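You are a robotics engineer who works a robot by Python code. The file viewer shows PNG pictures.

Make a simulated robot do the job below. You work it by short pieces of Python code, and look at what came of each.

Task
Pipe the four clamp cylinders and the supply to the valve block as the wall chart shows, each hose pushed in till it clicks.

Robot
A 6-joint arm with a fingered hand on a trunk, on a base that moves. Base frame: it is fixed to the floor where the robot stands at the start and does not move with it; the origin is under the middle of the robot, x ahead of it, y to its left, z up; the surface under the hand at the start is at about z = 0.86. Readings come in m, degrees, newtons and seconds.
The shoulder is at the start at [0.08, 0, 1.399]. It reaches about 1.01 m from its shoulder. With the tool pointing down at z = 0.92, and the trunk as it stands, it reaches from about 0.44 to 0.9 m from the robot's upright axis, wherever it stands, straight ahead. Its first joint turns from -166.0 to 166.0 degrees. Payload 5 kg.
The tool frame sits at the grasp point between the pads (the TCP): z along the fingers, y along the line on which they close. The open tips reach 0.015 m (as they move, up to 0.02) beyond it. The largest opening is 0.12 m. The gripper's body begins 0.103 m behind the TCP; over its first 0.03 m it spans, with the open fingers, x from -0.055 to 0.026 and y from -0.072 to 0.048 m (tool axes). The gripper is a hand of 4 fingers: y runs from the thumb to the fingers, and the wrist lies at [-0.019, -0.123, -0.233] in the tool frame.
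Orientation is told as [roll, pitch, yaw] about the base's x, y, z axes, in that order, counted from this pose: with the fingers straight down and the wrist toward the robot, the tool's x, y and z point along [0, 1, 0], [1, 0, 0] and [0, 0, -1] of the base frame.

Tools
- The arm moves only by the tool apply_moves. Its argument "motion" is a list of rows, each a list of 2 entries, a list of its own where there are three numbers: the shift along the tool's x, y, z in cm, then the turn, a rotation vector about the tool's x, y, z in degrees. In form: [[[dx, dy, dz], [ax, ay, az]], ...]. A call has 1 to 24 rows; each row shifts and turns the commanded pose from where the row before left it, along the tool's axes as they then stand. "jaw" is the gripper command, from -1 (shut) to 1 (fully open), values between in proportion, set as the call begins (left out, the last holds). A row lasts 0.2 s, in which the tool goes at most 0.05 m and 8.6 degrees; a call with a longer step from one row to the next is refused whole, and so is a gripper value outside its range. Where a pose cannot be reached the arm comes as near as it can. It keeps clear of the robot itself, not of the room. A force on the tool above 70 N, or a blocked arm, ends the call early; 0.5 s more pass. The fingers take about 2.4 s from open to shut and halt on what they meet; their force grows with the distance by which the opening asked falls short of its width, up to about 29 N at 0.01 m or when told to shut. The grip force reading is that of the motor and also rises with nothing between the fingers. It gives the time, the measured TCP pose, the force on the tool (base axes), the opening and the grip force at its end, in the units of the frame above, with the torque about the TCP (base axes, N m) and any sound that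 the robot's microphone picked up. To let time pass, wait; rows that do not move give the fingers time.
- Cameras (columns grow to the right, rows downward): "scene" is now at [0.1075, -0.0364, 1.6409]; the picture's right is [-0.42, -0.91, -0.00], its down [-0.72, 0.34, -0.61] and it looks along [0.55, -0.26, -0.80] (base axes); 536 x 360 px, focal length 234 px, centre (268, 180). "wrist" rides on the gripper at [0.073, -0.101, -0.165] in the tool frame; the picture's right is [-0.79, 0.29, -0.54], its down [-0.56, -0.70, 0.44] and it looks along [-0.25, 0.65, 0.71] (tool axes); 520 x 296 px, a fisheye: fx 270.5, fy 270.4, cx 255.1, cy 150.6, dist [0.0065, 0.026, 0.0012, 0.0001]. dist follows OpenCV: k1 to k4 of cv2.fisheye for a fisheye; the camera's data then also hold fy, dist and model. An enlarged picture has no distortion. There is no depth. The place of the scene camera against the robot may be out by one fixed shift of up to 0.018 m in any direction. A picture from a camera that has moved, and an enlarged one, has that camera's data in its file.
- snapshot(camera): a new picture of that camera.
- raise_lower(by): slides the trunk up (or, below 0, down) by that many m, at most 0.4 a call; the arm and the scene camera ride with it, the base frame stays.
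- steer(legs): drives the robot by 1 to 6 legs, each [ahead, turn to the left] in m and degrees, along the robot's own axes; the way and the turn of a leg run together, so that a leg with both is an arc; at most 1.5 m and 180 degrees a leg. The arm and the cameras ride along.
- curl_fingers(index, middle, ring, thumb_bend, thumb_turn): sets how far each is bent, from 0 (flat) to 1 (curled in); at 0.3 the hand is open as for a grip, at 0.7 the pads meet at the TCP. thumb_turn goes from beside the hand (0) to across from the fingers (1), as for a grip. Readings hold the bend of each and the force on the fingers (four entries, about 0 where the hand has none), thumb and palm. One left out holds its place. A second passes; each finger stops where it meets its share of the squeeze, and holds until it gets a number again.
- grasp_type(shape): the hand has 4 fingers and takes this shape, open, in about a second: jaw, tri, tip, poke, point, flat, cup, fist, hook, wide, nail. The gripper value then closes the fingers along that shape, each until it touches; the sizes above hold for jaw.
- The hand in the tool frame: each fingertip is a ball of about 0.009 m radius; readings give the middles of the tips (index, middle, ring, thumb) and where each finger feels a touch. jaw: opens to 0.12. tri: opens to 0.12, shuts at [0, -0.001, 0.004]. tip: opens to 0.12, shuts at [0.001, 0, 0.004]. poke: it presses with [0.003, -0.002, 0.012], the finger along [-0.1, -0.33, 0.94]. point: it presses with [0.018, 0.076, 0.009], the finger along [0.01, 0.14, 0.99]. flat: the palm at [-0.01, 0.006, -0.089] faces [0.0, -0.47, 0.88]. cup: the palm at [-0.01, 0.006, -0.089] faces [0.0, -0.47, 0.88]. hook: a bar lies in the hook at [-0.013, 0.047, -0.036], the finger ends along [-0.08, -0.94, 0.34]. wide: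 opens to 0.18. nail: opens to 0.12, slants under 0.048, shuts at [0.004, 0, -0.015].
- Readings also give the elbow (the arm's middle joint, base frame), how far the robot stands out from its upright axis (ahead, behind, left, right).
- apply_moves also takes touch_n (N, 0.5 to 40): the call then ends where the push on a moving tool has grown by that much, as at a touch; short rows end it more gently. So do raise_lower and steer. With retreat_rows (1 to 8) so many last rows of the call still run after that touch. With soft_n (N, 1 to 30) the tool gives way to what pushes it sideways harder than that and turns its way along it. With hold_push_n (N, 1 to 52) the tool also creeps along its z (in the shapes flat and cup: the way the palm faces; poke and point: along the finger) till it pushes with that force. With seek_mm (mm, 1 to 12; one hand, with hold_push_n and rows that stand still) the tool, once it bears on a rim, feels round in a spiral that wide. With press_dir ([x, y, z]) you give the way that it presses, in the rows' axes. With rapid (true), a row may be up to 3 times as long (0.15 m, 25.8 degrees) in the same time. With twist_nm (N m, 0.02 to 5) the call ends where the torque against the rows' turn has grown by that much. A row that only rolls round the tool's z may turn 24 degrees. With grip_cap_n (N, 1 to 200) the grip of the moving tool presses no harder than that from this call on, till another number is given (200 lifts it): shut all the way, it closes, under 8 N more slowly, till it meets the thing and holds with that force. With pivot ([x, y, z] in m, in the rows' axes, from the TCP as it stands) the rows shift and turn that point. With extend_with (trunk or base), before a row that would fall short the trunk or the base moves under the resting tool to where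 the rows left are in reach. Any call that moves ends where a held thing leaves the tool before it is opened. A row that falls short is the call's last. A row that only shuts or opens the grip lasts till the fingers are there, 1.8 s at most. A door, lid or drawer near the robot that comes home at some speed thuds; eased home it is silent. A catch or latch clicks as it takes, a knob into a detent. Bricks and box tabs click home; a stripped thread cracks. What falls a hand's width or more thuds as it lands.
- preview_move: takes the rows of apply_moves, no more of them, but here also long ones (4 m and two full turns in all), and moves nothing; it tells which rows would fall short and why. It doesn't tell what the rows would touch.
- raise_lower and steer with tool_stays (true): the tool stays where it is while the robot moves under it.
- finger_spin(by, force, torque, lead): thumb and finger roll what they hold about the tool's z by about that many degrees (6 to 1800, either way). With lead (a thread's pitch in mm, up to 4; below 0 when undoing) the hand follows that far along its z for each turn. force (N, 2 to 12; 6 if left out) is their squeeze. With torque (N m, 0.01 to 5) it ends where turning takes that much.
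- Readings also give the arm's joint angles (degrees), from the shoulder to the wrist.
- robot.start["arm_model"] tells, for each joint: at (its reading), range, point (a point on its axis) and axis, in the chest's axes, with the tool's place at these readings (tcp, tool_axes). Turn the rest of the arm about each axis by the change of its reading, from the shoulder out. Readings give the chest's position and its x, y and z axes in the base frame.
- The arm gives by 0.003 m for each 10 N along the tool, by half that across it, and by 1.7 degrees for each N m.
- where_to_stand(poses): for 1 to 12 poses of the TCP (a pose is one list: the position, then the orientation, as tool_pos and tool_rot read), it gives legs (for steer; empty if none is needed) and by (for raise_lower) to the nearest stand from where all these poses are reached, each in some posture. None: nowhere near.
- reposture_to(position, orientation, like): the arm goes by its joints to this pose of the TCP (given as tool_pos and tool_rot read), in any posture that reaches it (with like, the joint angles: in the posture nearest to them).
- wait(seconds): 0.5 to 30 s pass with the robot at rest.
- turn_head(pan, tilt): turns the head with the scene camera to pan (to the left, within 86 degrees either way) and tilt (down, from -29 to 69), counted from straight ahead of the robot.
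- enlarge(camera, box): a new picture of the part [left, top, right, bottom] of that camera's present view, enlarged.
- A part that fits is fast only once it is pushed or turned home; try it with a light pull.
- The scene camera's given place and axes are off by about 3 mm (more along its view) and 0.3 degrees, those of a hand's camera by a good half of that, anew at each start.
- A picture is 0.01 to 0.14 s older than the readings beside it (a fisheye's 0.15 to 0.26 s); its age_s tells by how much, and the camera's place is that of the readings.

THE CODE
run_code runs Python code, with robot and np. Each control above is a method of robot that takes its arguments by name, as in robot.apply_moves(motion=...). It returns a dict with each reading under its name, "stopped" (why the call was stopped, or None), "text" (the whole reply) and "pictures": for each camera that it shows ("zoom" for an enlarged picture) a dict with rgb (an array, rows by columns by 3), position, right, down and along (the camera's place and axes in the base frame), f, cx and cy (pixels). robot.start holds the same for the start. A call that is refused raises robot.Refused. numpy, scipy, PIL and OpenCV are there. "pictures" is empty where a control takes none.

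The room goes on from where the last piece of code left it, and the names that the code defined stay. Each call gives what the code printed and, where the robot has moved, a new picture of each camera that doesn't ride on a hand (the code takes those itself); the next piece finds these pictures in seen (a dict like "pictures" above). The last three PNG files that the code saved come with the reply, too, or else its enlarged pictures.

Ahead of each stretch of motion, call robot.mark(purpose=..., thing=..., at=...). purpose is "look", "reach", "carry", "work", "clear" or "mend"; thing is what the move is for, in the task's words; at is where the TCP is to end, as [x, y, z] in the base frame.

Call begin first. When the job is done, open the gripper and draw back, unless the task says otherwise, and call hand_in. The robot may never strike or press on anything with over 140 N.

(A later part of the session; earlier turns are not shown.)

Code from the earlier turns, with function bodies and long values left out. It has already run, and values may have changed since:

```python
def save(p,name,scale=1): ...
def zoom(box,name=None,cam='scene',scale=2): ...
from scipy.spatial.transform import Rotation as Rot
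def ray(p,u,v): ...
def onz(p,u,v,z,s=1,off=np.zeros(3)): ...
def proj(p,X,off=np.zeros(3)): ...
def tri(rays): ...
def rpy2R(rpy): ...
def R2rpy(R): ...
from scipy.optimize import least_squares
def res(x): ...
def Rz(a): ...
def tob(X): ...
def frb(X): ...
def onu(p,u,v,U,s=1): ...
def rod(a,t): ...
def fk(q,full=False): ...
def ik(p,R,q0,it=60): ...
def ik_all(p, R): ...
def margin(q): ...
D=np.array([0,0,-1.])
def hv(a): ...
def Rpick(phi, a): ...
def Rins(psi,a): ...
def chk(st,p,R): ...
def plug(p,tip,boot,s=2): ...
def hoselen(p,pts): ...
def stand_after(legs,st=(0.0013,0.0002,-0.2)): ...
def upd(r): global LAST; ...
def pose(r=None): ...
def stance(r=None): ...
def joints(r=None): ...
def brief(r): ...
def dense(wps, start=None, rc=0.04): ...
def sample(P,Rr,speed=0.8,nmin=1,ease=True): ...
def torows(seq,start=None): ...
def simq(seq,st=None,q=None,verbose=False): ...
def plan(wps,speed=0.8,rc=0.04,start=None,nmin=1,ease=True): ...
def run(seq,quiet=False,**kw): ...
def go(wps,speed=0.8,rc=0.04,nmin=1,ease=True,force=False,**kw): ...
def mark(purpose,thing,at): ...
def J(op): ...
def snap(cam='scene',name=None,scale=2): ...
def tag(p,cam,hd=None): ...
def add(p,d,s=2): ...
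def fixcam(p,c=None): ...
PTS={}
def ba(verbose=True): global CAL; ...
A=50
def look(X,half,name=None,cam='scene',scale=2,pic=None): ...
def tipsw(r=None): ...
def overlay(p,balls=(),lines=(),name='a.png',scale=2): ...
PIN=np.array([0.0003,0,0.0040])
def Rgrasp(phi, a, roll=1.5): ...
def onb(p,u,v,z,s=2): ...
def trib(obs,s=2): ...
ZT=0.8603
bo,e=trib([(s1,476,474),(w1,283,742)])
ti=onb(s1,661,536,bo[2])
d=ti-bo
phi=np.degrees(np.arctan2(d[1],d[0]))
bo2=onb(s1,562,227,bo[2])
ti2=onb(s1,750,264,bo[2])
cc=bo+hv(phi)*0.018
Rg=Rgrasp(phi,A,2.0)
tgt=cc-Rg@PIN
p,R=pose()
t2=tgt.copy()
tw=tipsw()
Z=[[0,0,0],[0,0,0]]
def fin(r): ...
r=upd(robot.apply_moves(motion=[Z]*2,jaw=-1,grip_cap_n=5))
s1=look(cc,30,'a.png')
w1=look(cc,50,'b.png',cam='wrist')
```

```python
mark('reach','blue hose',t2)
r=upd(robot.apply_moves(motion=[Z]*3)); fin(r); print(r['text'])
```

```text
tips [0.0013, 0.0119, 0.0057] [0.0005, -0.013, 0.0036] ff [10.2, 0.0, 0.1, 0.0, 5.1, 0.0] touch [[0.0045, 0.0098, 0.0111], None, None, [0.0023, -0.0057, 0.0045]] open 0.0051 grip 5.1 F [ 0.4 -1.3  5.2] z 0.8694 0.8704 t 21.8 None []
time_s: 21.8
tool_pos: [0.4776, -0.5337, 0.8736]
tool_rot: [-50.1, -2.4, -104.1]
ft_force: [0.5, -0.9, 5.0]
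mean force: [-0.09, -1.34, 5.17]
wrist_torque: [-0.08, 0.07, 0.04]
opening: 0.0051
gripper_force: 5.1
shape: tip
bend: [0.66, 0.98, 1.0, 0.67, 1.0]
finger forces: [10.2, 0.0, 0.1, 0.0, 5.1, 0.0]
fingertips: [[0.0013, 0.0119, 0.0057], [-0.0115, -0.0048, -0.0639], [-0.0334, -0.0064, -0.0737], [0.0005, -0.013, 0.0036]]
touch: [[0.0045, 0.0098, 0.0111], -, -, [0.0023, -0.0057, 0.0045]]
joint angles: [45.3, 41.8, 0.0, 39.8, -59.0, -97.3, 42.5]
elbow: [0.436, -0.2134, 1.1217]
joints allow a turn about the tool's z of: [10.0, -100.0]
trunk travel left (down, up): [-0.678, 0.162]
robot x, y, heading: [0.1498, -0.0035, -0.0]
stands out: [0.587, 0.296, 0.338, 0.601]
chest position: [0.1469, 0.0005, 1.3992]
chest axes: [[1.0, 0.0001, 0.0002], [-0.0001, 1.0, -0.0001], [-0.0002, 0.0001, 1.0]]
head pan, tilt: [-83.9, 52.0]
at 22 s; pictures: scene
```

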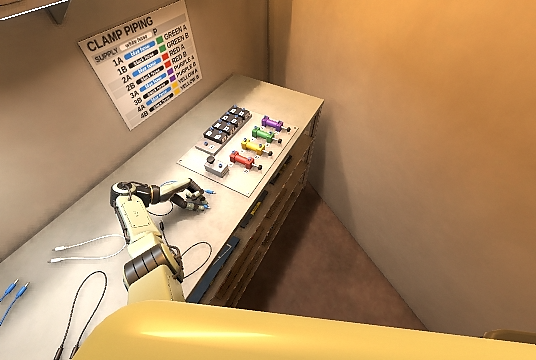

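```python
s1=look(cc,30,'a.png'); w1=look(cc,50,'b.png',cam='wrist')
tw=tipsw()
overlay(w1,[(tw[0],0.009,'red'),(tw[3],0.009,'red')],name='b.png')
print(np.linalg.norm(tw[0]-tw[3]),tw[0],tw[3])
```

```text
0.025001199971201375 [ 0.6453 -0.3197  0.8694] [ 0.6426 -0.2948  0.8704]
at 22 s; pictures: a.png, b.png
```

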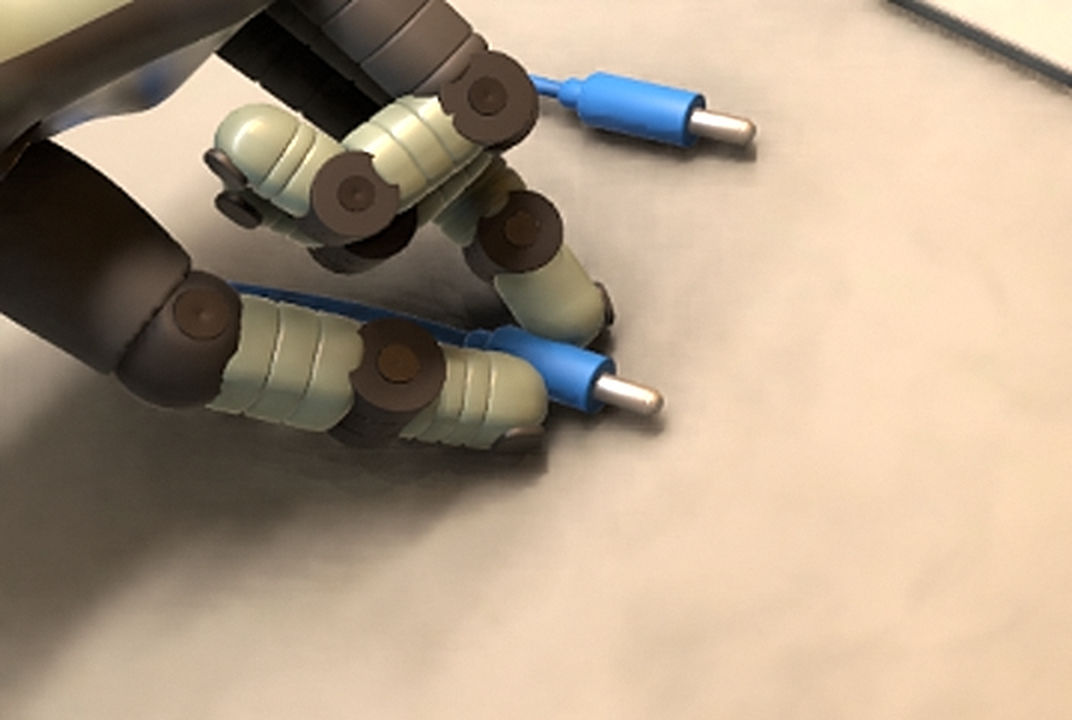

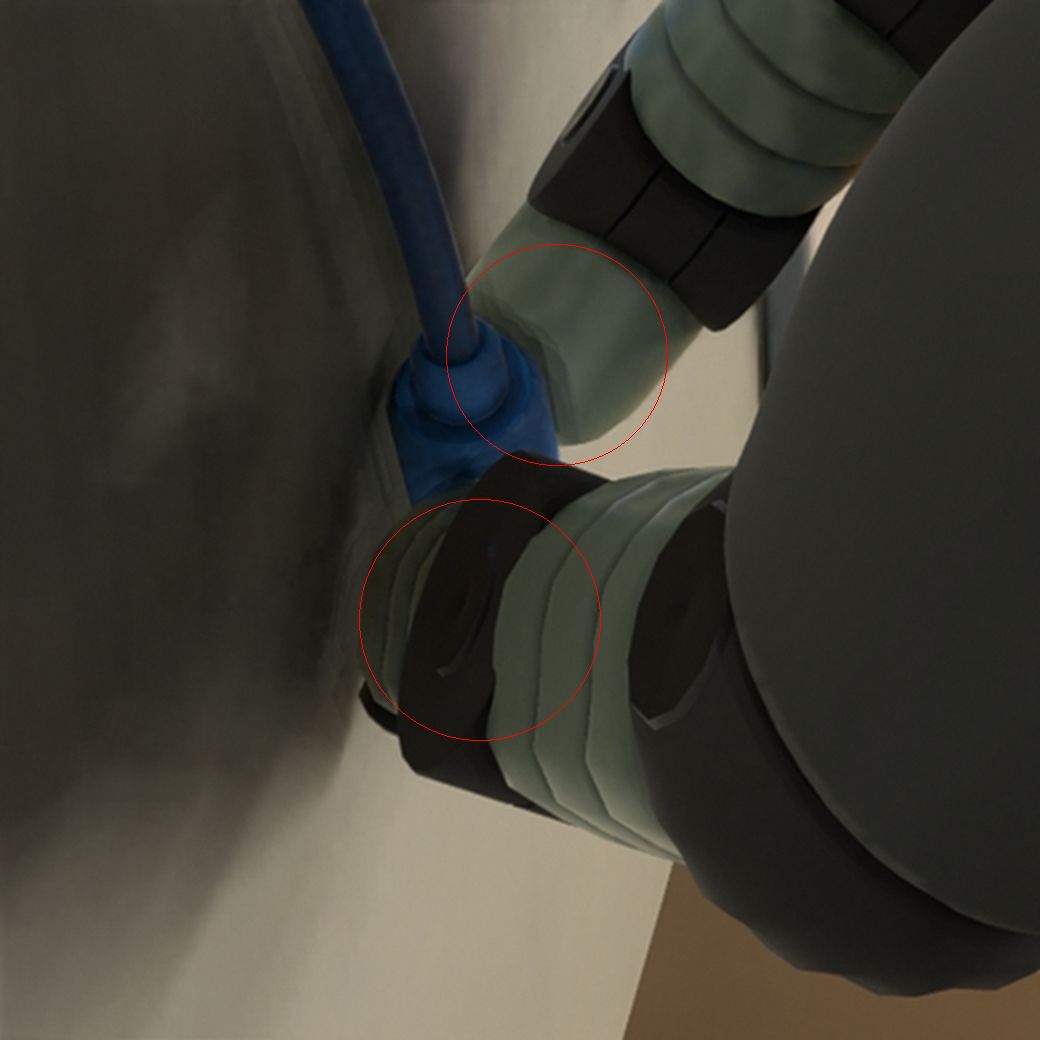

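```python
p,R=pose()
mark('carry','blue hose',p+[0,0,0.025])
r=go([(p+[0,0,0.025],R)],nmin=4); fin(r)
p,R=pose()
s1=look(p,30,'a.png'); w1=look(p,50,'b.png',cam='wrist')
```

```text
t 23.0 p [ 0.6455 -0.3078  0.8977] F [-1.1  0.3  0.2] open 0.0039 grip 2.8 q [  45.5   40.1   47.   -59.5 -100.    37.5] stop: None [('touch', [[0.0038, 0.0049, 0.0068], None, None, [0.0019, -0.0064, 0.0055]]), ("joints allow a turn about the tool's z of", [10.0, -110.0])]
  err mm [-1.5 -0.6 -0.9] deg 0.22
  tips [0.0013, 0.0119, 0.0057] [0.0009, -0.0148, 0.0031] ff [3.4, 0.0, 0.0, 0.0, 3.4, 0.0] touch [[0.0038, 0.0049, 0.0068], None, None, [0.0019, -0.0064, 0.0055]] open 0.0039 grip 2.8 F [-1.1  0.3  0.2] z 0.8935 0.8945 t 23.0 None []
at 23 s; pictures: scene, a.png, b.png
```

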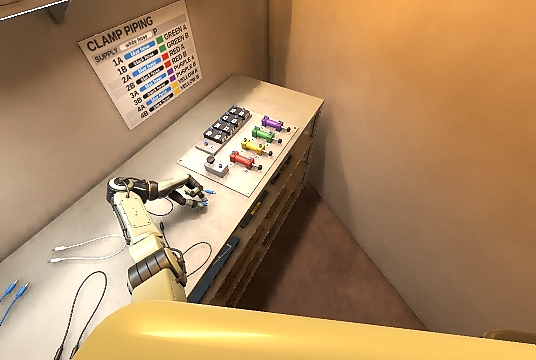

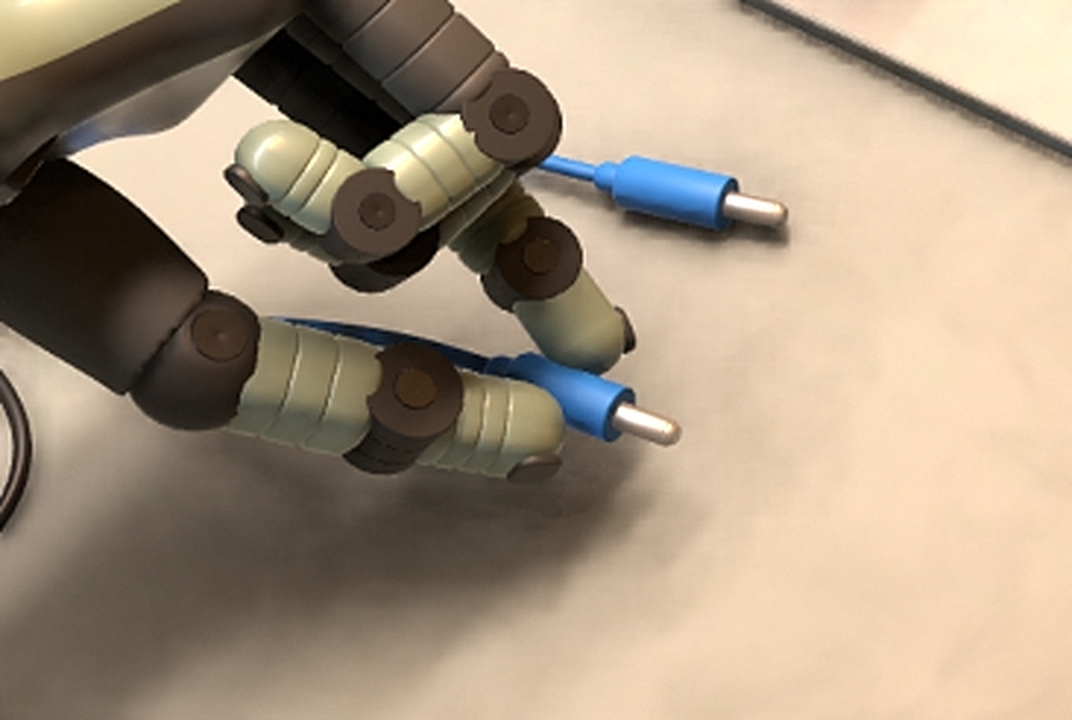

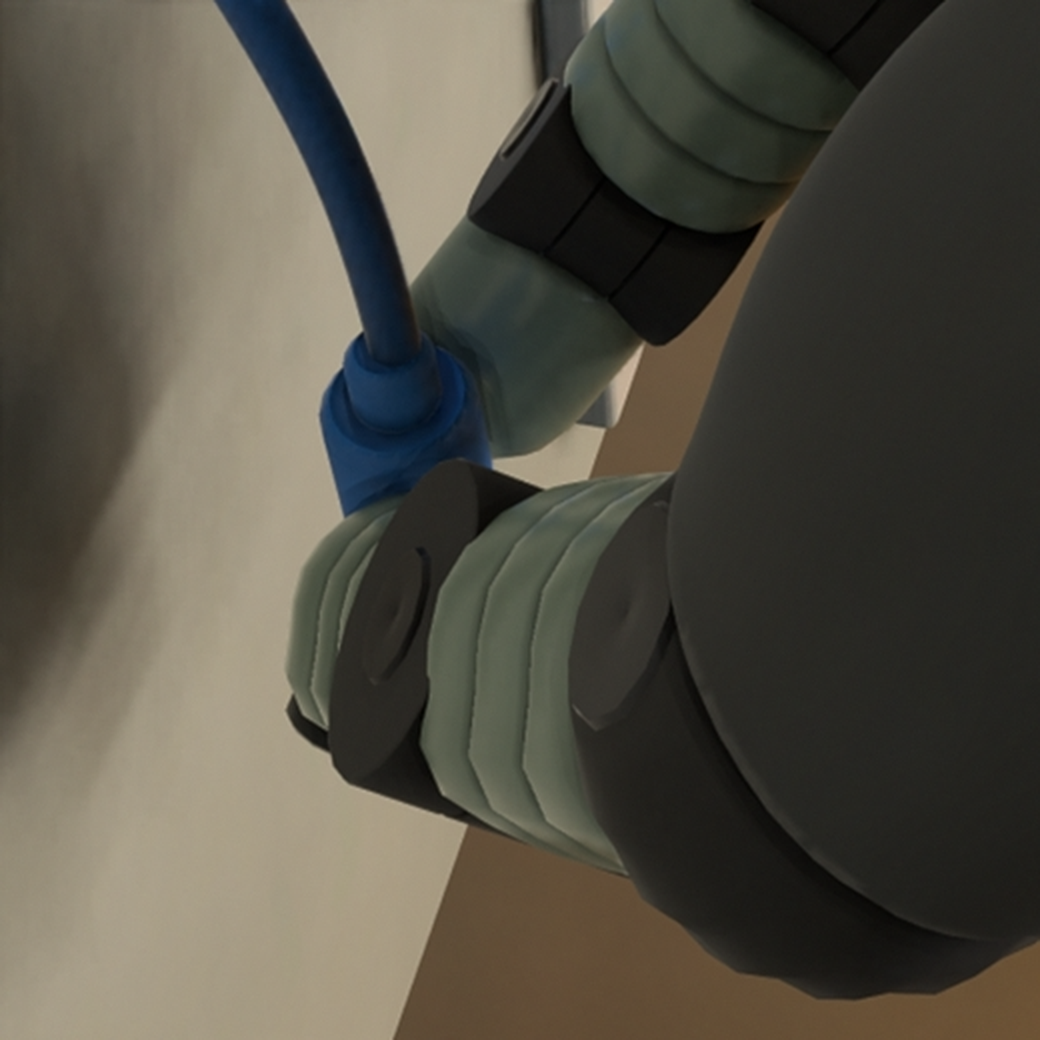

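```python
for cap in (8,11):
    r=upd(robot.apply_moves(motion=[Z]*2,grip_cap_n=cap)); fin(r)
    if abs(r['fingertips'][0][0]-r['fingertips'][3][0])>0.003: break
s1=look(p,30,'a.png'); w1=look(p,50,'b.png',cam='wrist')
```

```text
tips [0.0013, 0.0119, 0.0057] [0.0001, -0.0135, 0.0043] ff [4.0, 0.0, 0.1, 0.0, 4.3, 0.0] touch [[0.0022, 0.0055, 0.0066], None, None, [0.0024, -0.0063, 0.0047]] open 0.0034 grip 3.9 F [ 0.  -0.3 -0.1] z 0.8935 0.8944 t 23.5 None []
  tips [0.0013, 0.0119, 0.0057] [-0.0002, -0.0137, 0.0042] ff [5.2, 0.0, 0.0, 0.0, 5.3, 0.0] touch [[0.0032, 0.0052, 0.007], None, None, [0.0024, -0.0055, 0.0051]] open 0.0014 grip 4.9 F [-0.1 -0.1 -0.2] z 0.8933 0.8945 t 24.2 None []
at 24 s; pictures: scene, a.png, b.png
```

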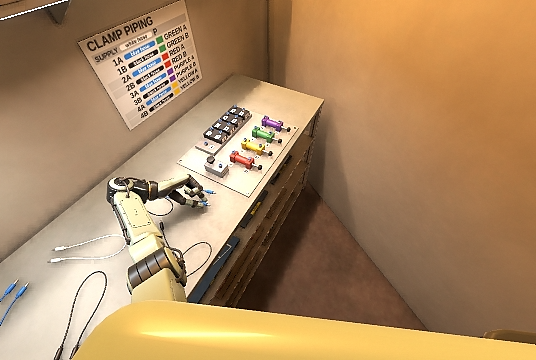

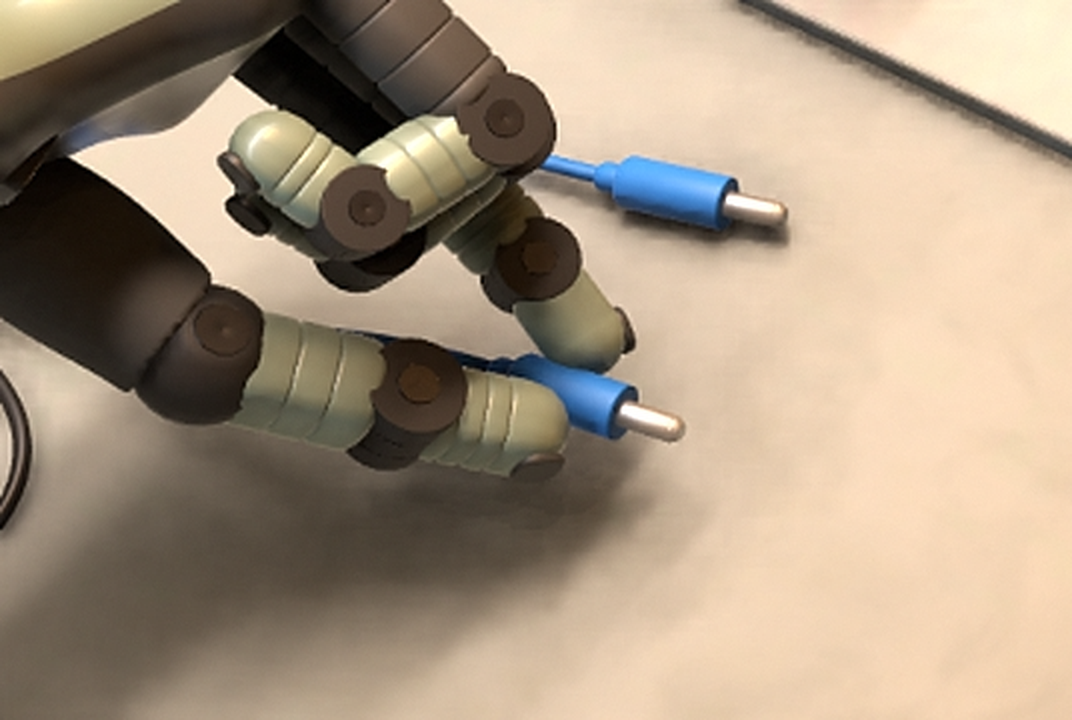

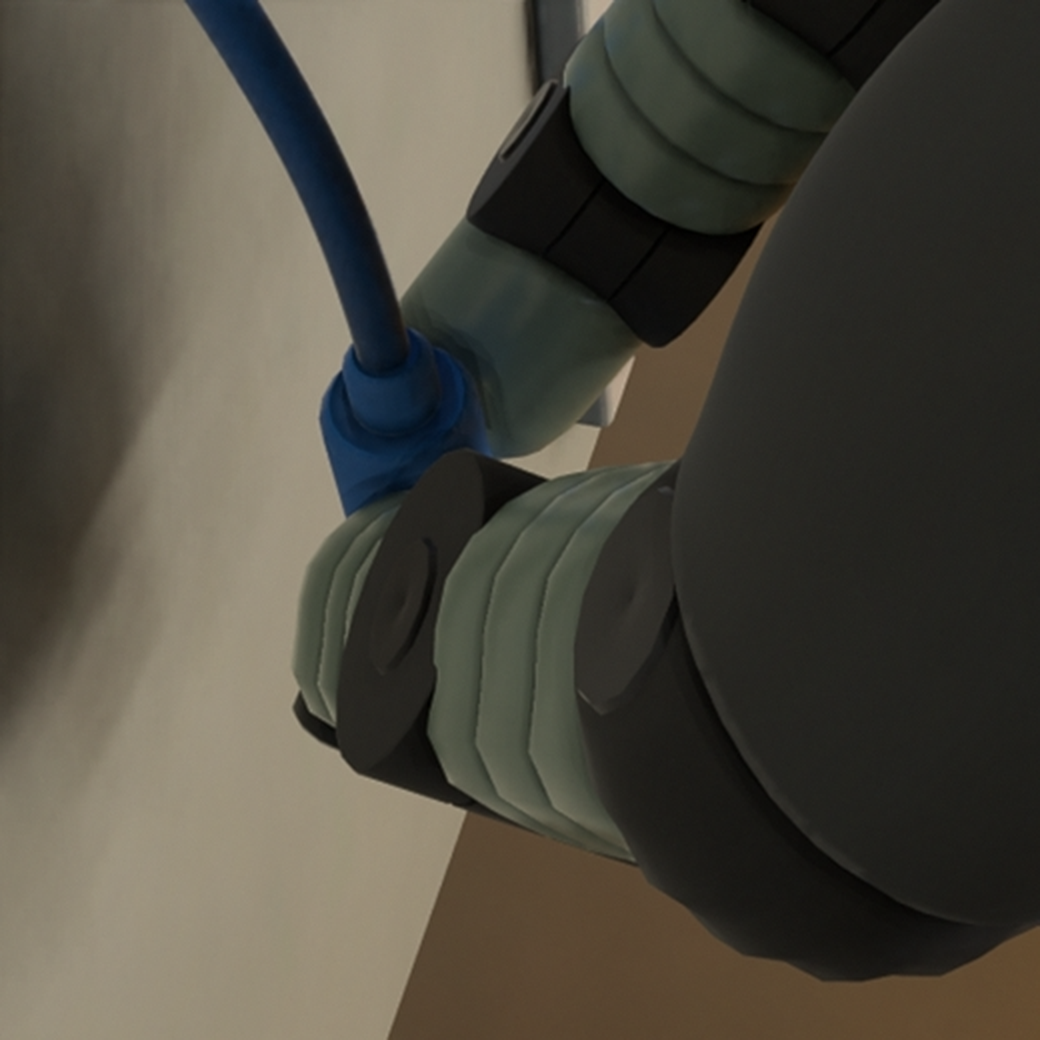

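```python
r=upd(robot.apply_moves(motion=[Z]*4,grip_cap_n=14)); fin(r); print(r['bend'])
s1=look(p,30,'a.png'); w1=look(p,50,'b.png',cam='wrist')
```

```text
tips [0.0013, 0.0119, 0.0057] [0.0003, -0.0126, 0.0029] ff [6.5, 0.0, 0.1, 0.1, 6.6, 0.0] touch [[0.0034, 0.0045, 0.0062], None, None, [0.0017, -0.0068, 0.0048]] open 0.0028 grip 6.9 F [ 0.1  0.2 -0.2] z 0.8933 0.8949 t 25.1 None []
[0.66, 1.0, 1.0, 0.68, 1.0]
at 25 s; pictures: scene, a.png, b.png
```

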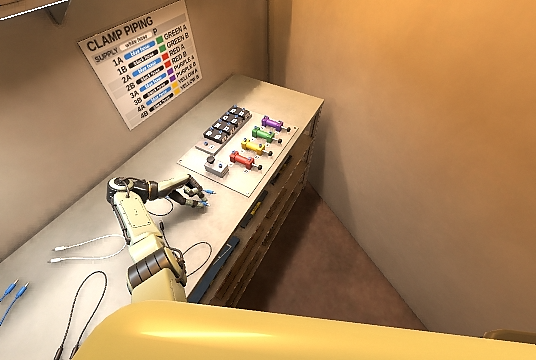

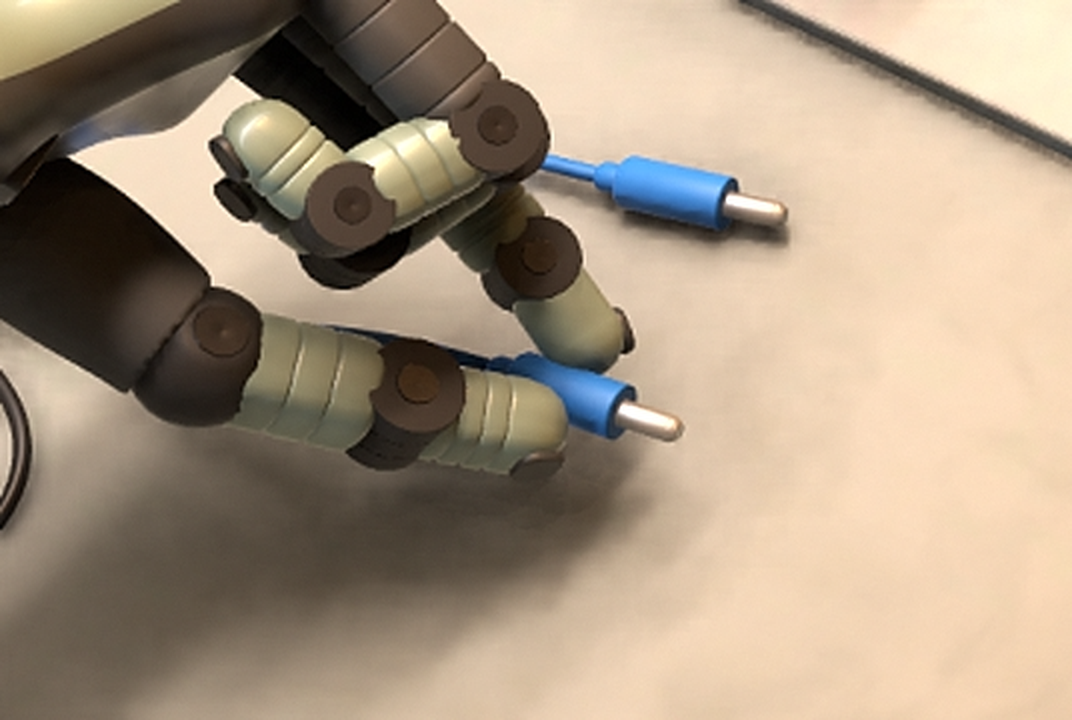

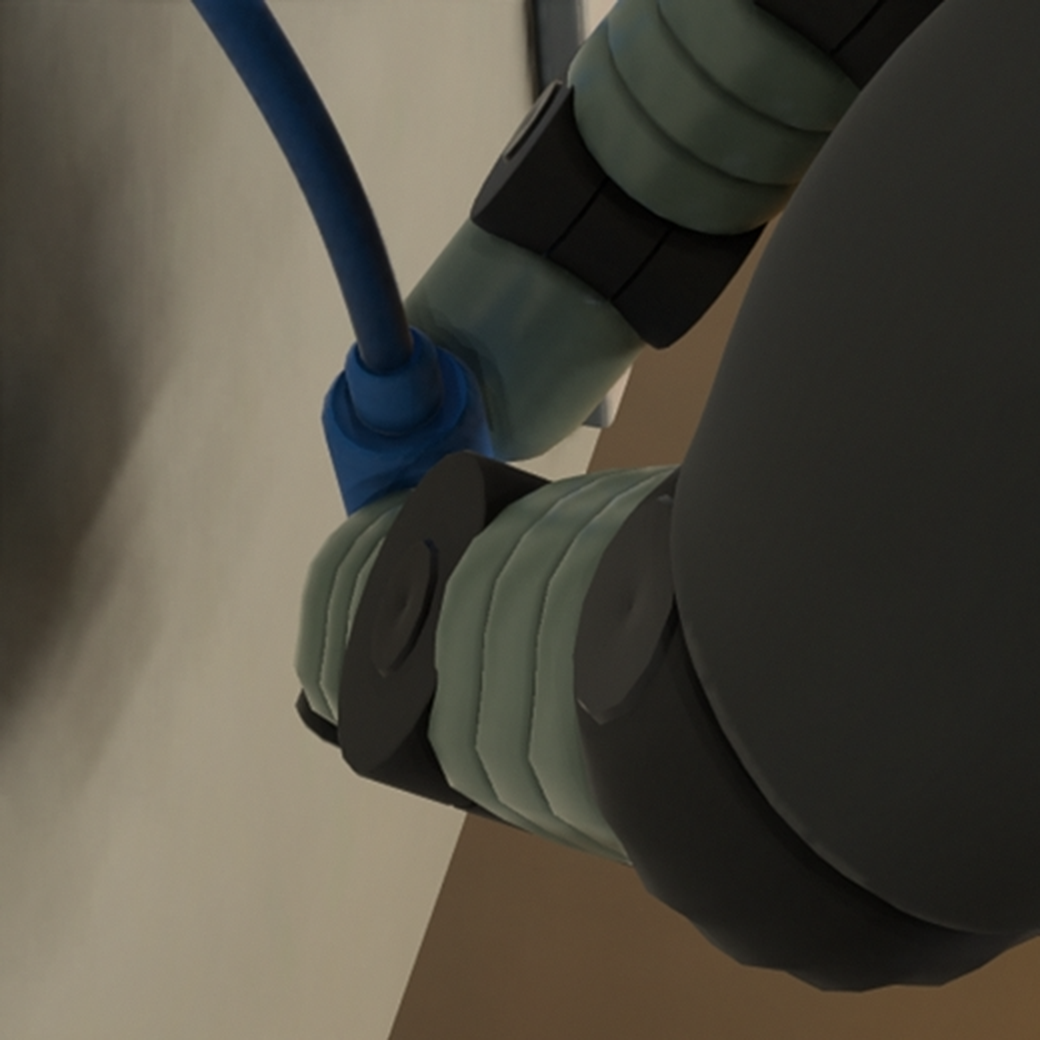

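```python
SB,SF,ST=0.0055,0.032,0.0465
def rayt(pic,u,v,ps,s=2):
    o,d=ray(fixcam(pic),u/s,v/s); p,R=ps; return R.T@(tob(o)-p),R.T@tob(d)
def fitplug(obs,prior=None,sig=(0.002,0.001,0.002,4,4)):
    # obs: (pic,pose,kind,u,v,val): 'pt' on the axis at s=val, 'sil' silhouette of radius val
    C0,p0=prior if prior is not None else (np.array([0.0028,-0.0005,0.0058]),np.array([-np.cos(np.radians(A)),0,np.sin(np.radians(A))]))
    e1=np.cross([0,1,0],p0); e1/=np.linalg.norm(e1); e2=np.cross(p0,e1)
    RS=[(rayt(pic,u,v,ps),k,val,0.0003 if pic['cam']=='wrist' else 0.0007) for pic,ps,k,u,v,val in obs]
    def un(x):
        C=C0+e1*x[0]+e2*x[1]+p0*x[2]; p=p0+e1*x[3]+e2*x[4]; return C,p/np.linalg.norm(p)
    def f(x):
        C,p=un(x); r=list(x/np.array([sig[0],sig[1],sig[2],np.radians(sig[3]),np.radians(sig[4])]))
        for (o,d),k,val,sg in RS:
            if k=='pt':
                X=C+p*(val-0.018); r+=list(np.cross(X-o,d)/sg)
            else:
                n=np.cross(d,p); n/=np.linalg.norm(n); r.append((abs((C-o)@n)-val)/sg)
        return np.array(r)
    s=least_squares(f,np.zeros(5),x_scale=[.001,.001,.001,.02,.02]); C,p=un(s.x)
    print('C',C,'a %.1f yaw %.1f'%(np.degrees(np.arctan2(p[2],-p[0])),np.degrees(np.arcsin(p[1]))),'res',np.round(s.fun,1))
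    return C,p
def drawplug(pic,ps,H,name='a.png',extra=()):
    C,p=H; P,R=ps; e1=np.cross([0,1,0],p); e1/=np.linalg.norm(e1); e2=np.cross(p,e1); L=[]
    for s_,rad,col in ((0,0.0037,'yellow'),(SB+0.0005,0.007,'red'),(SF,0.007,'red'),(ST-0.002,0.003,'lime')):
        pts=[P+R@(C+p*(s_-0.018)+rad*(np.cos(t)*e1+np.sin(t)*e2)) for t in np.linspace(0,2*np.pi,25)]
        L+=[(a,b,col) for a,b in zip(pts,pts[1:])]
    overlay(pic,list(extra),L,name)
ps=pose()
H=fitplug([(s1,ps,'pt',680,430,0.0455),(s1,ps,'pt',624,413,SF),(w1,ps,'pt',386,356,0),(w1,ps,'sil',322,420,0.007),(w1,ps,'sil',345,510,0.007),(w1,ps,'sil',479,400,0.007),(w1,ps,'sil',492,456,0.007)])
drawplug(s1,ps,H,'a.png'); drawplug(w1,ps,H,'b.png')
def Rplug(psi,H):
    # tool rotation that points the held plug straight down with the fingers heading psi
    R=Rins(psi,A); p=R@H[1]; ax=np.cross(p,D); return Rot.from_rotvec(ax/np.linalg.norm(ax)*np.arccos(p@D)).as_matrix()@R
def tcp_for(tip,R,H): return np.array(tip)-R@(H[0]+H[1]*(ST-0.018))
for psi in (0,30,60):
    Ri=Rplug(psi,H); P1=np.array([0.72,-0.38,1.02])
    seq=plan([(P1,Ri)]); s=simq(seq); print(psi,s); q=s['q']
    st0=stance(); out=[]
    for st in [(st0[0],st0[1],h,st0[3]) for h in np.linspace(st0[2],-90,6)]+[(st0[0],v,-90,st0[3]) for v in np.linspace(st0[1],-0.47,8)]:
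        s=simq([(P1,Ri)],st,q); q=s['q']; out.append((s['margin'],float(s['err'])))
    print(out,q)
```

```text
C [ 0.004  -0.0002  0.009 ] a 48.5 yaw -3.1 res [ 1.5  0.3  0.8 -0.4 -0.8 -0.  -0.   0.2  0.2  0.1 -1.   0.5  0.2  0.1 -3.7 -3.4 -3.5 -3.1]
0 {'n': 16, 'margin': 15.3, 'err': np.float64(0.0), 'step': np.float64(7.3), 'elbowz': np.float64(1.028), 'wristz': np.float64(1.195), 'q': array([ 67.5,  19.3, 102.6,  -4.9, -66.5,  58.4])}
[(44.4, 0.0), (39.5, 0.0), (36.6, 0.0), (36.3, 0.0), (38.5, 0.0), (42.9, 0.0), (42.9, 0.0), (37.1, 0.0), (33.5, 0.0), (30.7, 0.0), (25.2, 0.0), (20.0, 0.0), (15.4, 0.0), (11.7, 0.0)] [-126.    23.5   96.   -57.8 -103.3  116.5]
30 {'n': 16, 'margin': 15.4, 'err': np.float64(0.0), 'step': np.float64(8.5), 'elbowz': np.float64(1.05), 'wristz': np.float64(1.206), 'q': array([ 78.6,  25.9,  91.9,  30.7, -70.8,  20.2])}
[(44.2, 0.0), (42.7, 0.0), (42.5, 0.0), (43.0, 0.0), (44.0, 0.0), (46.9, 0.0), (46.9, 0.0), (38.6, 0.0), (31.8, 0.0), (27.3, 0.0), (25.2, 0.0), (25.6, 0.0), (28.4, 0.0), (31.8, 0.0)] [-118.2   12.   113.5  -38.4  -83.2   91.1]
60 {'n': 17, 'margin': 15.5, 'err': np.float64(0.0), 'step': np.float64(8.8), 'elbowz': np.float64(1.07), 'wristz': np.float64(1.217), 'q': array([ 83.2,  40.7,  65.6,  51.4, -83.8, -12. ])}
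[(31.2, 0.0), (29.4, 0.0), (29.1, 0.0), (30.2, 0.0), (32.5, 0.0), (35.4, 0.0), (35.4, 0.0), (34.9, 0.0), (35.6, 0.0), (36.8, 0.0), (31.3, 0.0), (28.1, 0.0), (27.3, 0.0), (29.0, 0.0)] [-103.1    8.7  118.    -2.8  -71.1   56. ]
at 25 s; pictures: a.png, b.png
```

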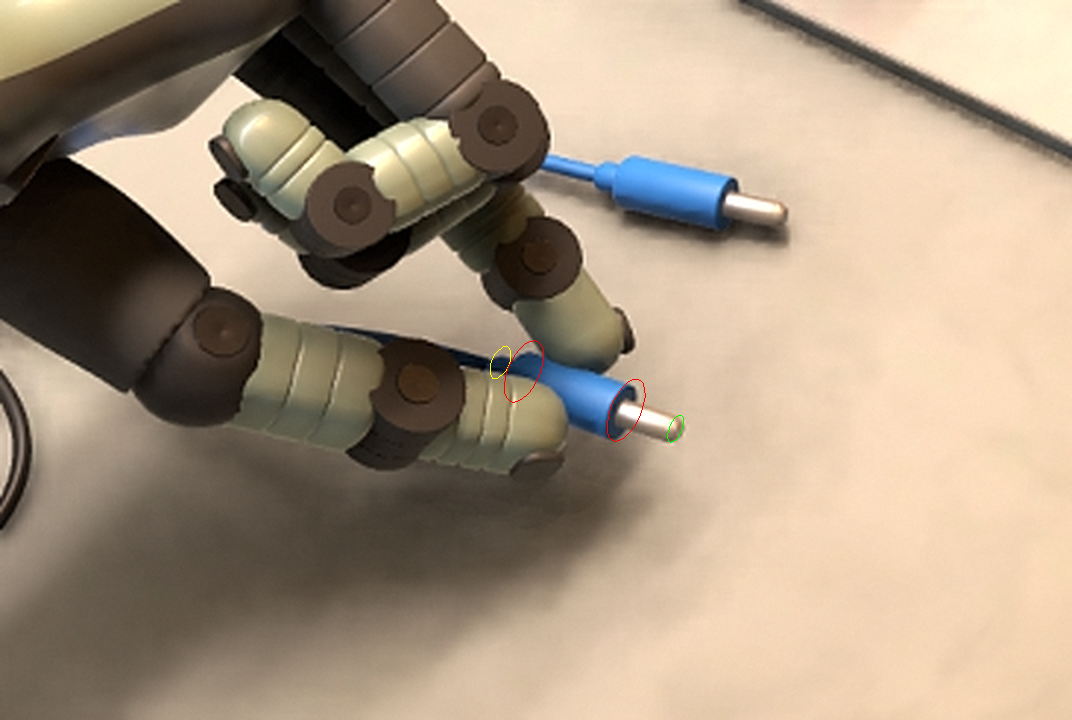

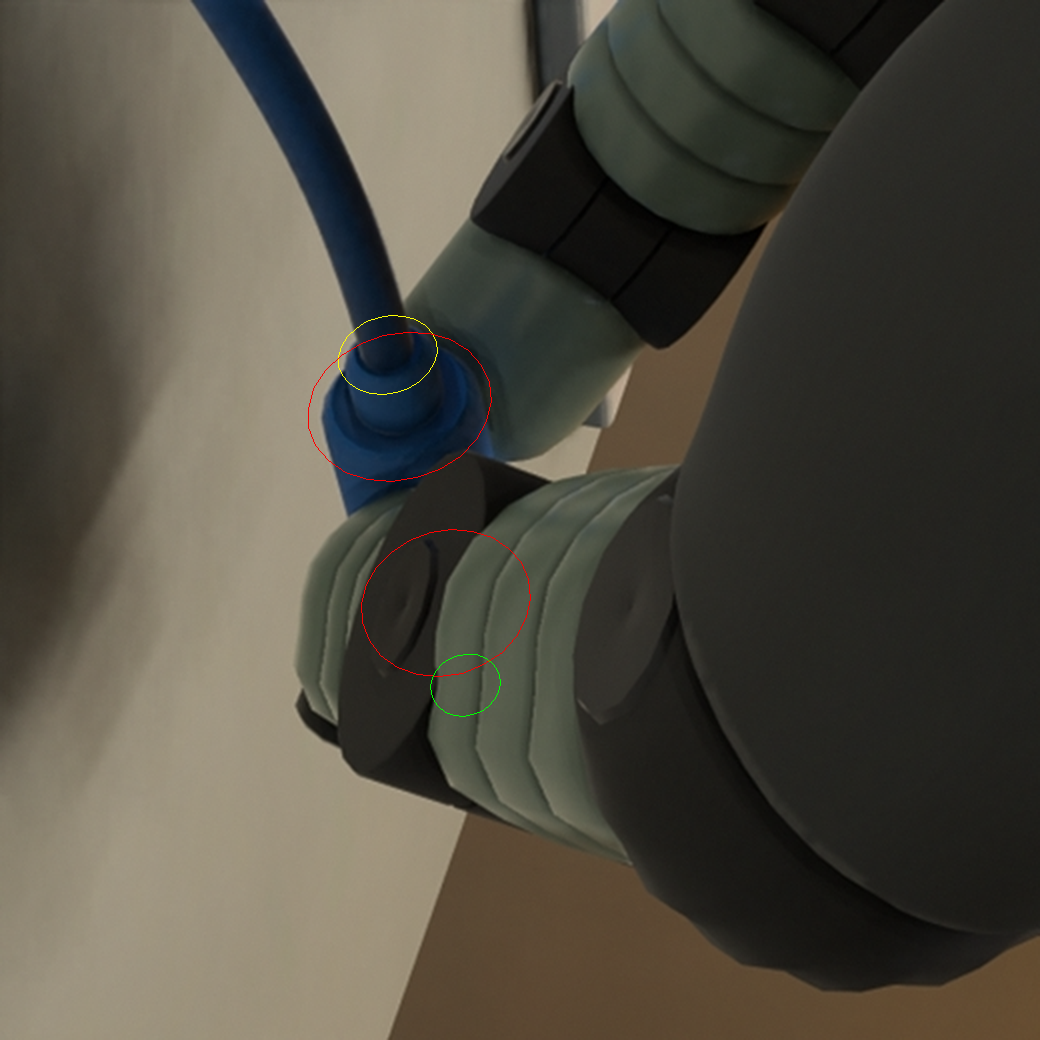

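```python
RBD=0.006; ZT=0.8605
H=fitplug([(s1,ps,'pt',680,430,0.0455),(s1,ps,'pt',624,413,SF),(w1,ps,'pt',386,356,0),(w1,ps,'sil',322,420,RBD),(w1,ps,'sil',345,510,RBD),(w1,ps,'sil',479,400,RBD),(w1,ps,'sil',492,456,RBD)],prior=(np.array([0.004,-0.0005,0.0075]),np.array([-np.cos(np.radians(A)),0,np.sin(np.radians(A))])))
for psi in (30,45,60):
  for P1 in ([0.66,-0.36,1.25],[0.70,-0.36,1.22]):
    Ri=Rplug(psi,H); P1=np.array(P1)
    seq=plan([(P1,Ri)]); s=simq(seq); print(psi,P1,s); q=s['q']
    st0=stance(); out=[]
    for st in [(st0[0],st0[1],h,st0[3]) for h in np.linspace(st0[2],-90,6)]:
        s=simq([(P1,Ri)],st,q); q=s['q']; out.append(s['margin'])
    st=(st0[0],-0.52,-90,st0[3]); P2=P1+[0,-0.52-st0[1],0]
    seq=plan([([0.66,-1.12,1.22],Ri),([0.66,-1.05,1.12],Ri),(PTS['gA']+[0,0,0.1],Ri),(PTS['gA']+[0,0,0.015],Ri)],start=(P2,Ri))
    print('   ',out,q,simq(seq,st,q))
```

```text
C [ 0.0041 -0.0004  0.0087] a 48.8 yaw -2.7 res [ 0.4  0.1  0.4 -0.3 -0.7  0.  -0.3  0.3  0.3 -0.2 -0.8  0.2  0.4 -0.2 -0.5 -0.2 -0.2  0.3]
30 [ 0.66 -0.36  1.25] {'n': 16, 'margin': 4.3, 'err': np.float64(0.0), 'step': np.float64(11.5), 'elbowz': np.float64(1.076), 'wristz': np.float64(1.407), 'q': array([  83.1,   41.4,  112.2,   32.9, -103.5,   36.2])}
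    [11.5, 8.7, 6.8, 6.3, 7.2, 9.5] [ -45.3   38.2  120.8   20.7 -105.5   44.4] {'n': 19, 'margin': 10.7, 'err': np.float64(0.0), 'step': np.float64(7.0), 'elbowz': np.float64(0.991), 'wristz': np.float64(1.405), 'q': array([-68.5,  -1.4, 113.7,   1.3, -57.2,  51.9])}
30 [ 0.7  -0.36  1.22] {'n': 16, 'margin': 8.8, 'err': np.float64(0.0), 'step': np.float64(10.6), 'elbowz': np.float64(1.08), 'wristz': np.float64(1.377), 'q': array([ 79.1,  39.7, 107.8,  29.2, -97.3,  34.6])}
    [17.7, 15.0, 13.5, 13.3, 14.4, 16.9] [-48.8  36.7 115.1  17.3 -98.1  43.4] {'n': 19, 'margin': 17.4, 'err': np.float64(0.0), 'step': np.float64(6.4), 'elbowz': np.float64(0.991), 'wristz': np.float64(1.377), 'q': array([-68.5,  -1.4, 113.7,   1.3, -57.2,  51.9])}
45 [ 0.66 -0.36  1.25] {'n': 17, 'margin': 2.9, 'err': np.float64(0.0), 'step': np.float64(11.3), 'elbowz': np.float64(1.077), 'wristz': np.float64(1.407), 'q': array([  86.1,   45.4,  102. ,   46. , -104.4,   25.1])}
    [10.6, 8.2, 6.9, 6.7, 7.8, 10.1] [ -40.6   41.1  112.9   36.3 -104.9   34.9] {'n': 19, 'margin': 11.0, 'err': np.float64(0.0), 'step': np.float64(8.1), 'elbowz': np.float64(0.994), 'wristz': np.float64(1.405), 'q': array([-60.7,   1.8, 110.1,  22.5, -61.2,  27.7])}
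45 [ 0.7  -0.36  1.22] {'n': 17, 'margin': 7.5, 'err': np.float64(0.0), 'step': np.float64(10.5), 'elbowz': np.float64(1.08), 'wristz': np.float64(1.377), 'q': array([ 82.4,  44.1,  97.7,  42.4, -98.9,  22.7])}
    [16.1, 13.9, 12.7, 12.8, 14.2, 16.6] [-44.   39.9 107.3  32.8 -98.4  32.4] {'n': 19, 'margin': 17.0, 'err': np.float64(0.0), 'step': np.float64(6.9), 'elbowz': np.float64(0.994), 'wristz': np.float64(1.377), 'q': array([-60.7,   1.8, 110.1,  22.5, -61.2,  27.7])}
60 [ 0.66 -0.36  1.25] {'n': 17, 'margin': 1.1, 'err': np.float64(0.0), 'step': np.float64(11.6), 'elbowz': np.float64(1.078), 'wristz': np.float64(1.407), 'q': array([  87.2,   50.6,   89.4,   55.7, -107.2,   13. ])}
    [7.8, 5.8, 5.0, 5.2, 6.6, 8.9] [ -38.    45.3  102.4   48.8 -106.1   23.9] {'n': 19, 'margin': 9.6, 'err': np.float64(0.0), 'step': np.float64(9.9), 'elbowz': np.float64(1.0), 'wristz': np.float64(1.405), 'q': array([-55.3,   7.3, 103.4,  37.8, -69.8,   8.9])}
60 [ 0.7  -0.36  1.22] {'n': 17, 'margin': 5.7, 'err': np.float64(0.0), 'step': np.float64(10.8), 'elbowz': np.float64(1.081), 'wristz': np.float64(1.377), 'q': array([  83.8,   49.8,   84.7,   52.4, -102.1,    9.7])}
    [12.9, 10.9, 10.1, 10.6, 12.2, 14.8] [ -41.2   44.5   96.6   45.4 -100.2   20.4] {'n': 19, 'margin': 15.0, 'err': np.float64(0.0), 'step': np.float64(8.6), 'elbowz': np.float64(1.0), 'wristz': np.float64(1.377), 'q': array([-55.3,   7.3, 103.4,  37.8, -69.8,   8.9])}
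at 25 s; pictures: none, as the robot has not moved
```

```python
CMD=pose()
def run(seq,quiet=False,**kw):
    global CMD
    rows=torows(seq,CMD)
    k=int(np.ceil(len(rows)/24)); n=int(np.ceil(len(rows)/k))
    for i in range(0,len(rows),n):
        r=upd(robot.apply_moves(motion=rows[i:i+n],**kw))
        if r['stopped']: break
    CMD=pose() if (r['stopped'] or 'hold_push_n' in kw or 'soft_n' in kw) else seq[-1]
    if not quiet:
        brief(r); p,R=pose(); print('  err mm',np.round((p-seq[-1][0])*1000,1),'deg %.2f'%np.degrees(Rot.from_matrix(R.T@seq[-1][1]).magnitude()))
    return r
def go(wps,speed=0.8,rc=0.04,nmin=1,ease=True,force=False,**kw):
    seq=plan(wps,speed,rc,start=CMD,nmin=nmin,ease=ease); s=simq(seq)
    if not force and (s['margin']<-0.5 or s['err']>0.003 or s['elbowz']<0.96): raise RuntimeError(str(s))
    return run(seq,**kw)
def brief(r):
    p,R=pose(r); print('t %.1f'%r['time_s'],'p',p,'F',np.round(tob(r['ft_force']),1),'grip',r['gripper_force'],'q',joints(r),'stop:',r['stopped'], [ (k,r[k]) for k in r if k not in robot.start and k not in('pictures','touch','mean force') and not k.startswith('joints allow') and not k.startswith('stopped')])
Ri=Rplug(45,H); P1=np.array([0.70,-0.34,1.23])
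mark('carry','blue hose',P1)
r=go([(P1,Ri)],speed=0.7); fin(r)
p,R=pose()
s1=look(p+[0,0,-0.15],100,'a.png'); w1=look(p,50,'b.png',cam='wrist'); drawplug(w1,pose(),H,'b.png')
W1=snap('wrist','c.png')
```

```text
t 29.4 p [ 0.6989 -0.3384  1.2296] F [-1.3  0.4  0.1] grip 6.0 q [  81.2   43.4  102.2   41.9 -101.4   25.9] stop: None []
  err mm [-1.1  1.6 -0.4] deg 0.24
  tips [0.0017, 0.011, 0.0061] [0.0003, -0.0126, 0.0029] ff [6.1, 0.0, 0.0, 0.1, 6.4, 0.0] touch [[0.0032, 0.0053, 0.0059], None, None, [0.0016, -0.0062, 0.0059]] open 0.0034 grip 6.0 F [-1.3  0.4  0.1] z 1.2266 1.2271 t 29.4 None []
at 30 s; pictures: scene, a.png, b.png, c.png
```

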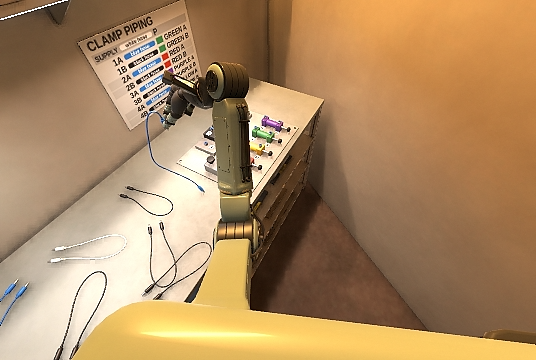

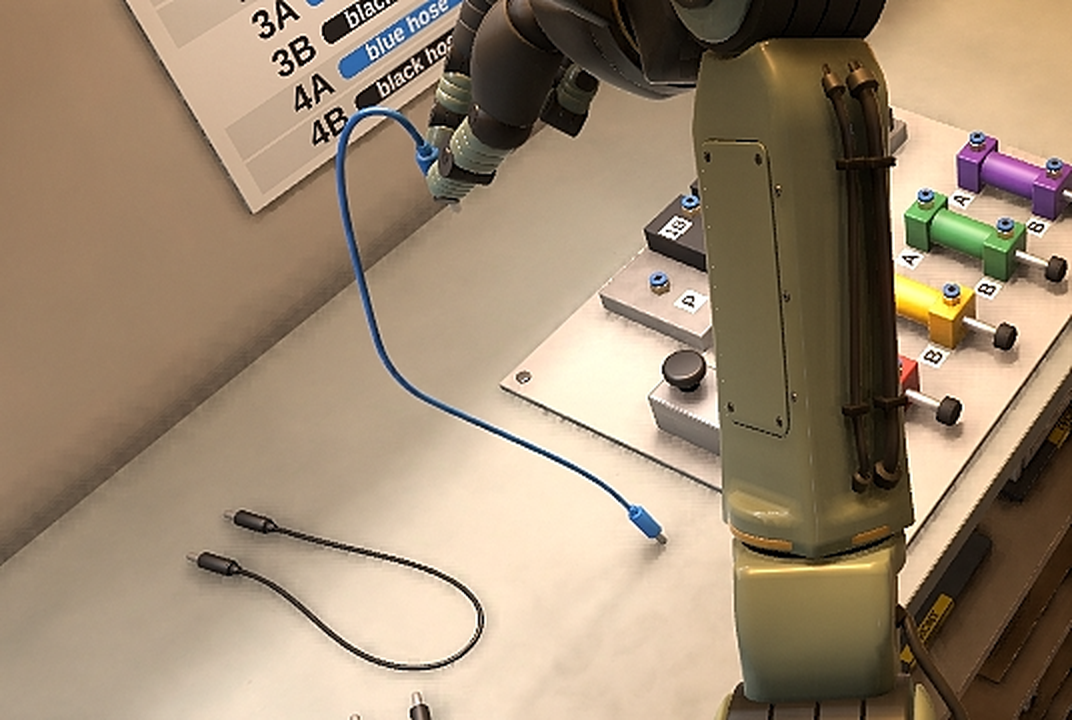

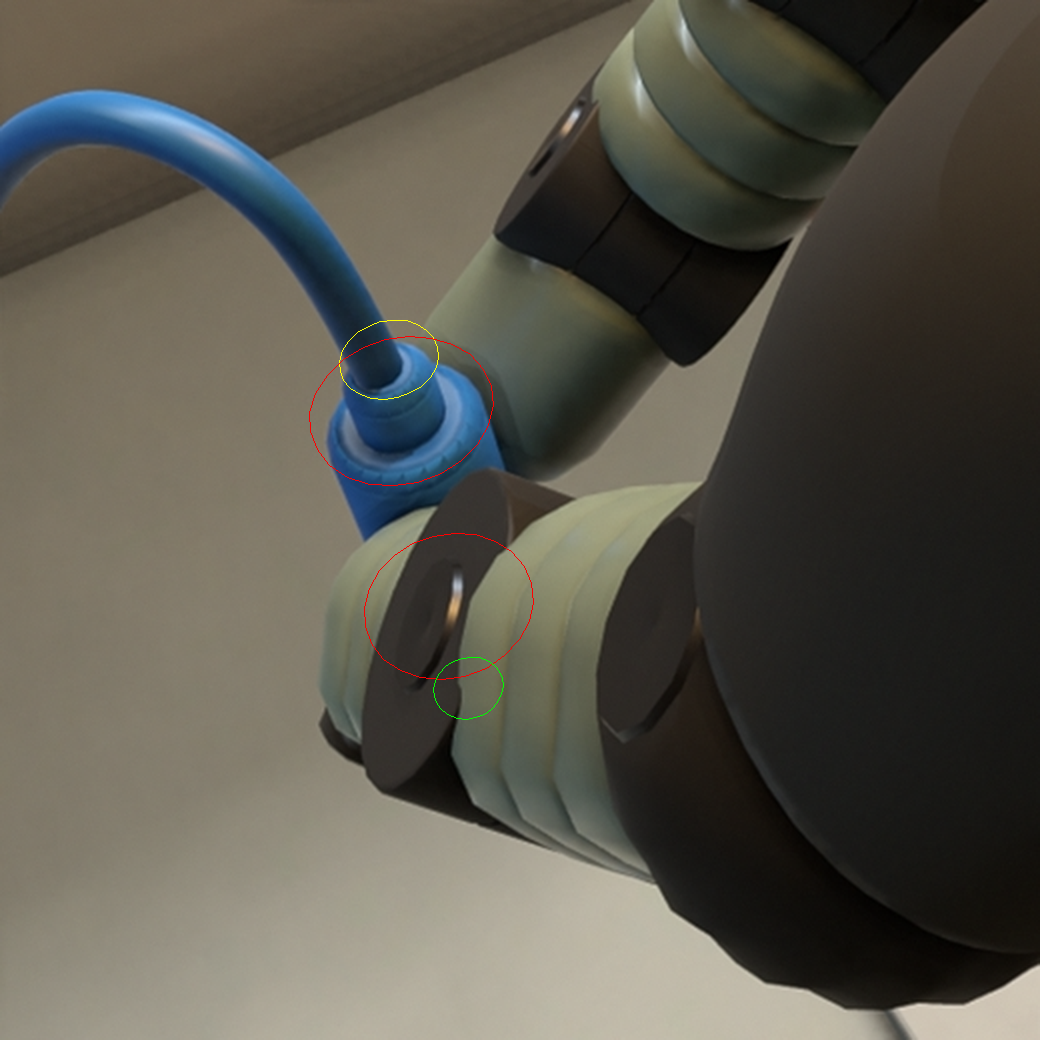

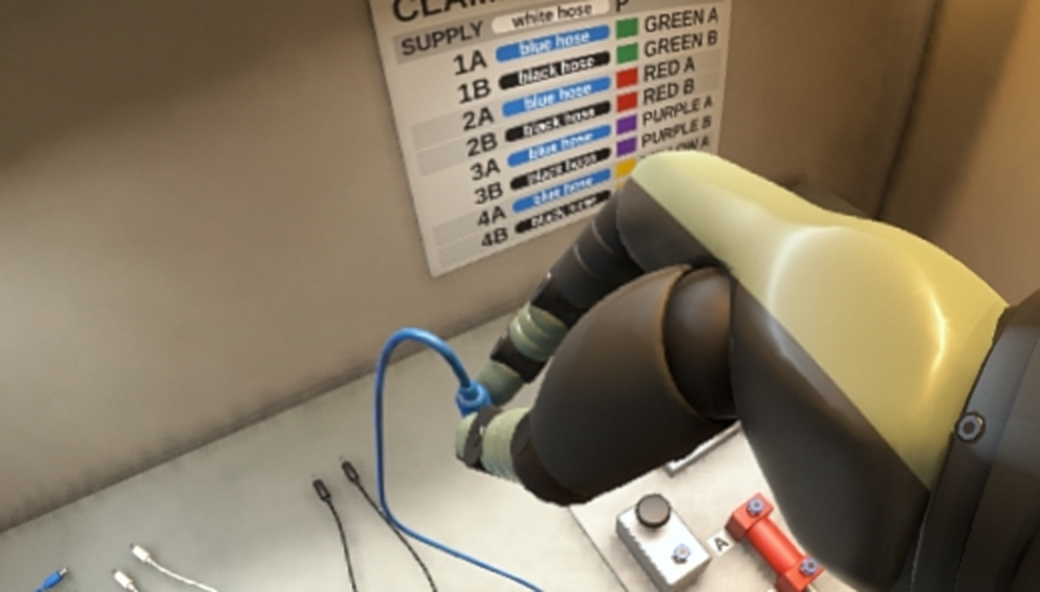

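```python
print(onb(s1,663,541,0.863),onb(s1,663,541,0.88))
ps=pose()
H2=fitplug([(w1,ps,'pt',384,371,0),(w1,ps,'sil',329,452,RBD),(w1,ps,'sil',363,538,RBD),(w1,ps,'sil',485,412,RBD),(w1,ps,'sil',502,466,RBD)],prior=H,sig=(0.001,0.0005,0.001,8,4))
s2=look(ps[0],25,'a.png')
def drawplug(pic,ps,H,name='a.png',extra=()):
    C,p=H; P,R=ps; e1=np.cross([0,1,0],p); e1/=np.linalg.norm(e1); e2=np.cross(p,e1); L=[]
    for s_,rad,col in ((0,0.0032,'yellow'),(SB+0.001,RBD,'red'),(SF,RBD,'red'),(ST-0.002,0.003,'lime')):
        pts=[P+R@(C+p*(s_-0.018)+rad*(np.cos(t)*e1+np.sin(t)*e2)) for t in np.linspace(0,2*np.pi,25)]
        L+=[(a,b,col) for a,b in zip(pts,pts[1:])]
    overlay(pic,list(extra),L,name)
drawplug(s2,ps,H2,'a.png'); drawplug(w1,ps,H2,'b.png')
s3=look(onb(s1,650,525,0.87),25,'c.png')
```

```text
[ 0.6811 -0.3677  0.863 ] [ 0.6706 -0.3598  0.88  ]
C [ 0.0034 -0.0004  0.0084] a 46.2 yaw 0.0 res [-0.8  0.   0.2 -0.3  0.7  0.3  0.1  0.  -0.1 -0.   0.2  0.2]
at 30 s; pictures: a.png, b.png, c.png
```

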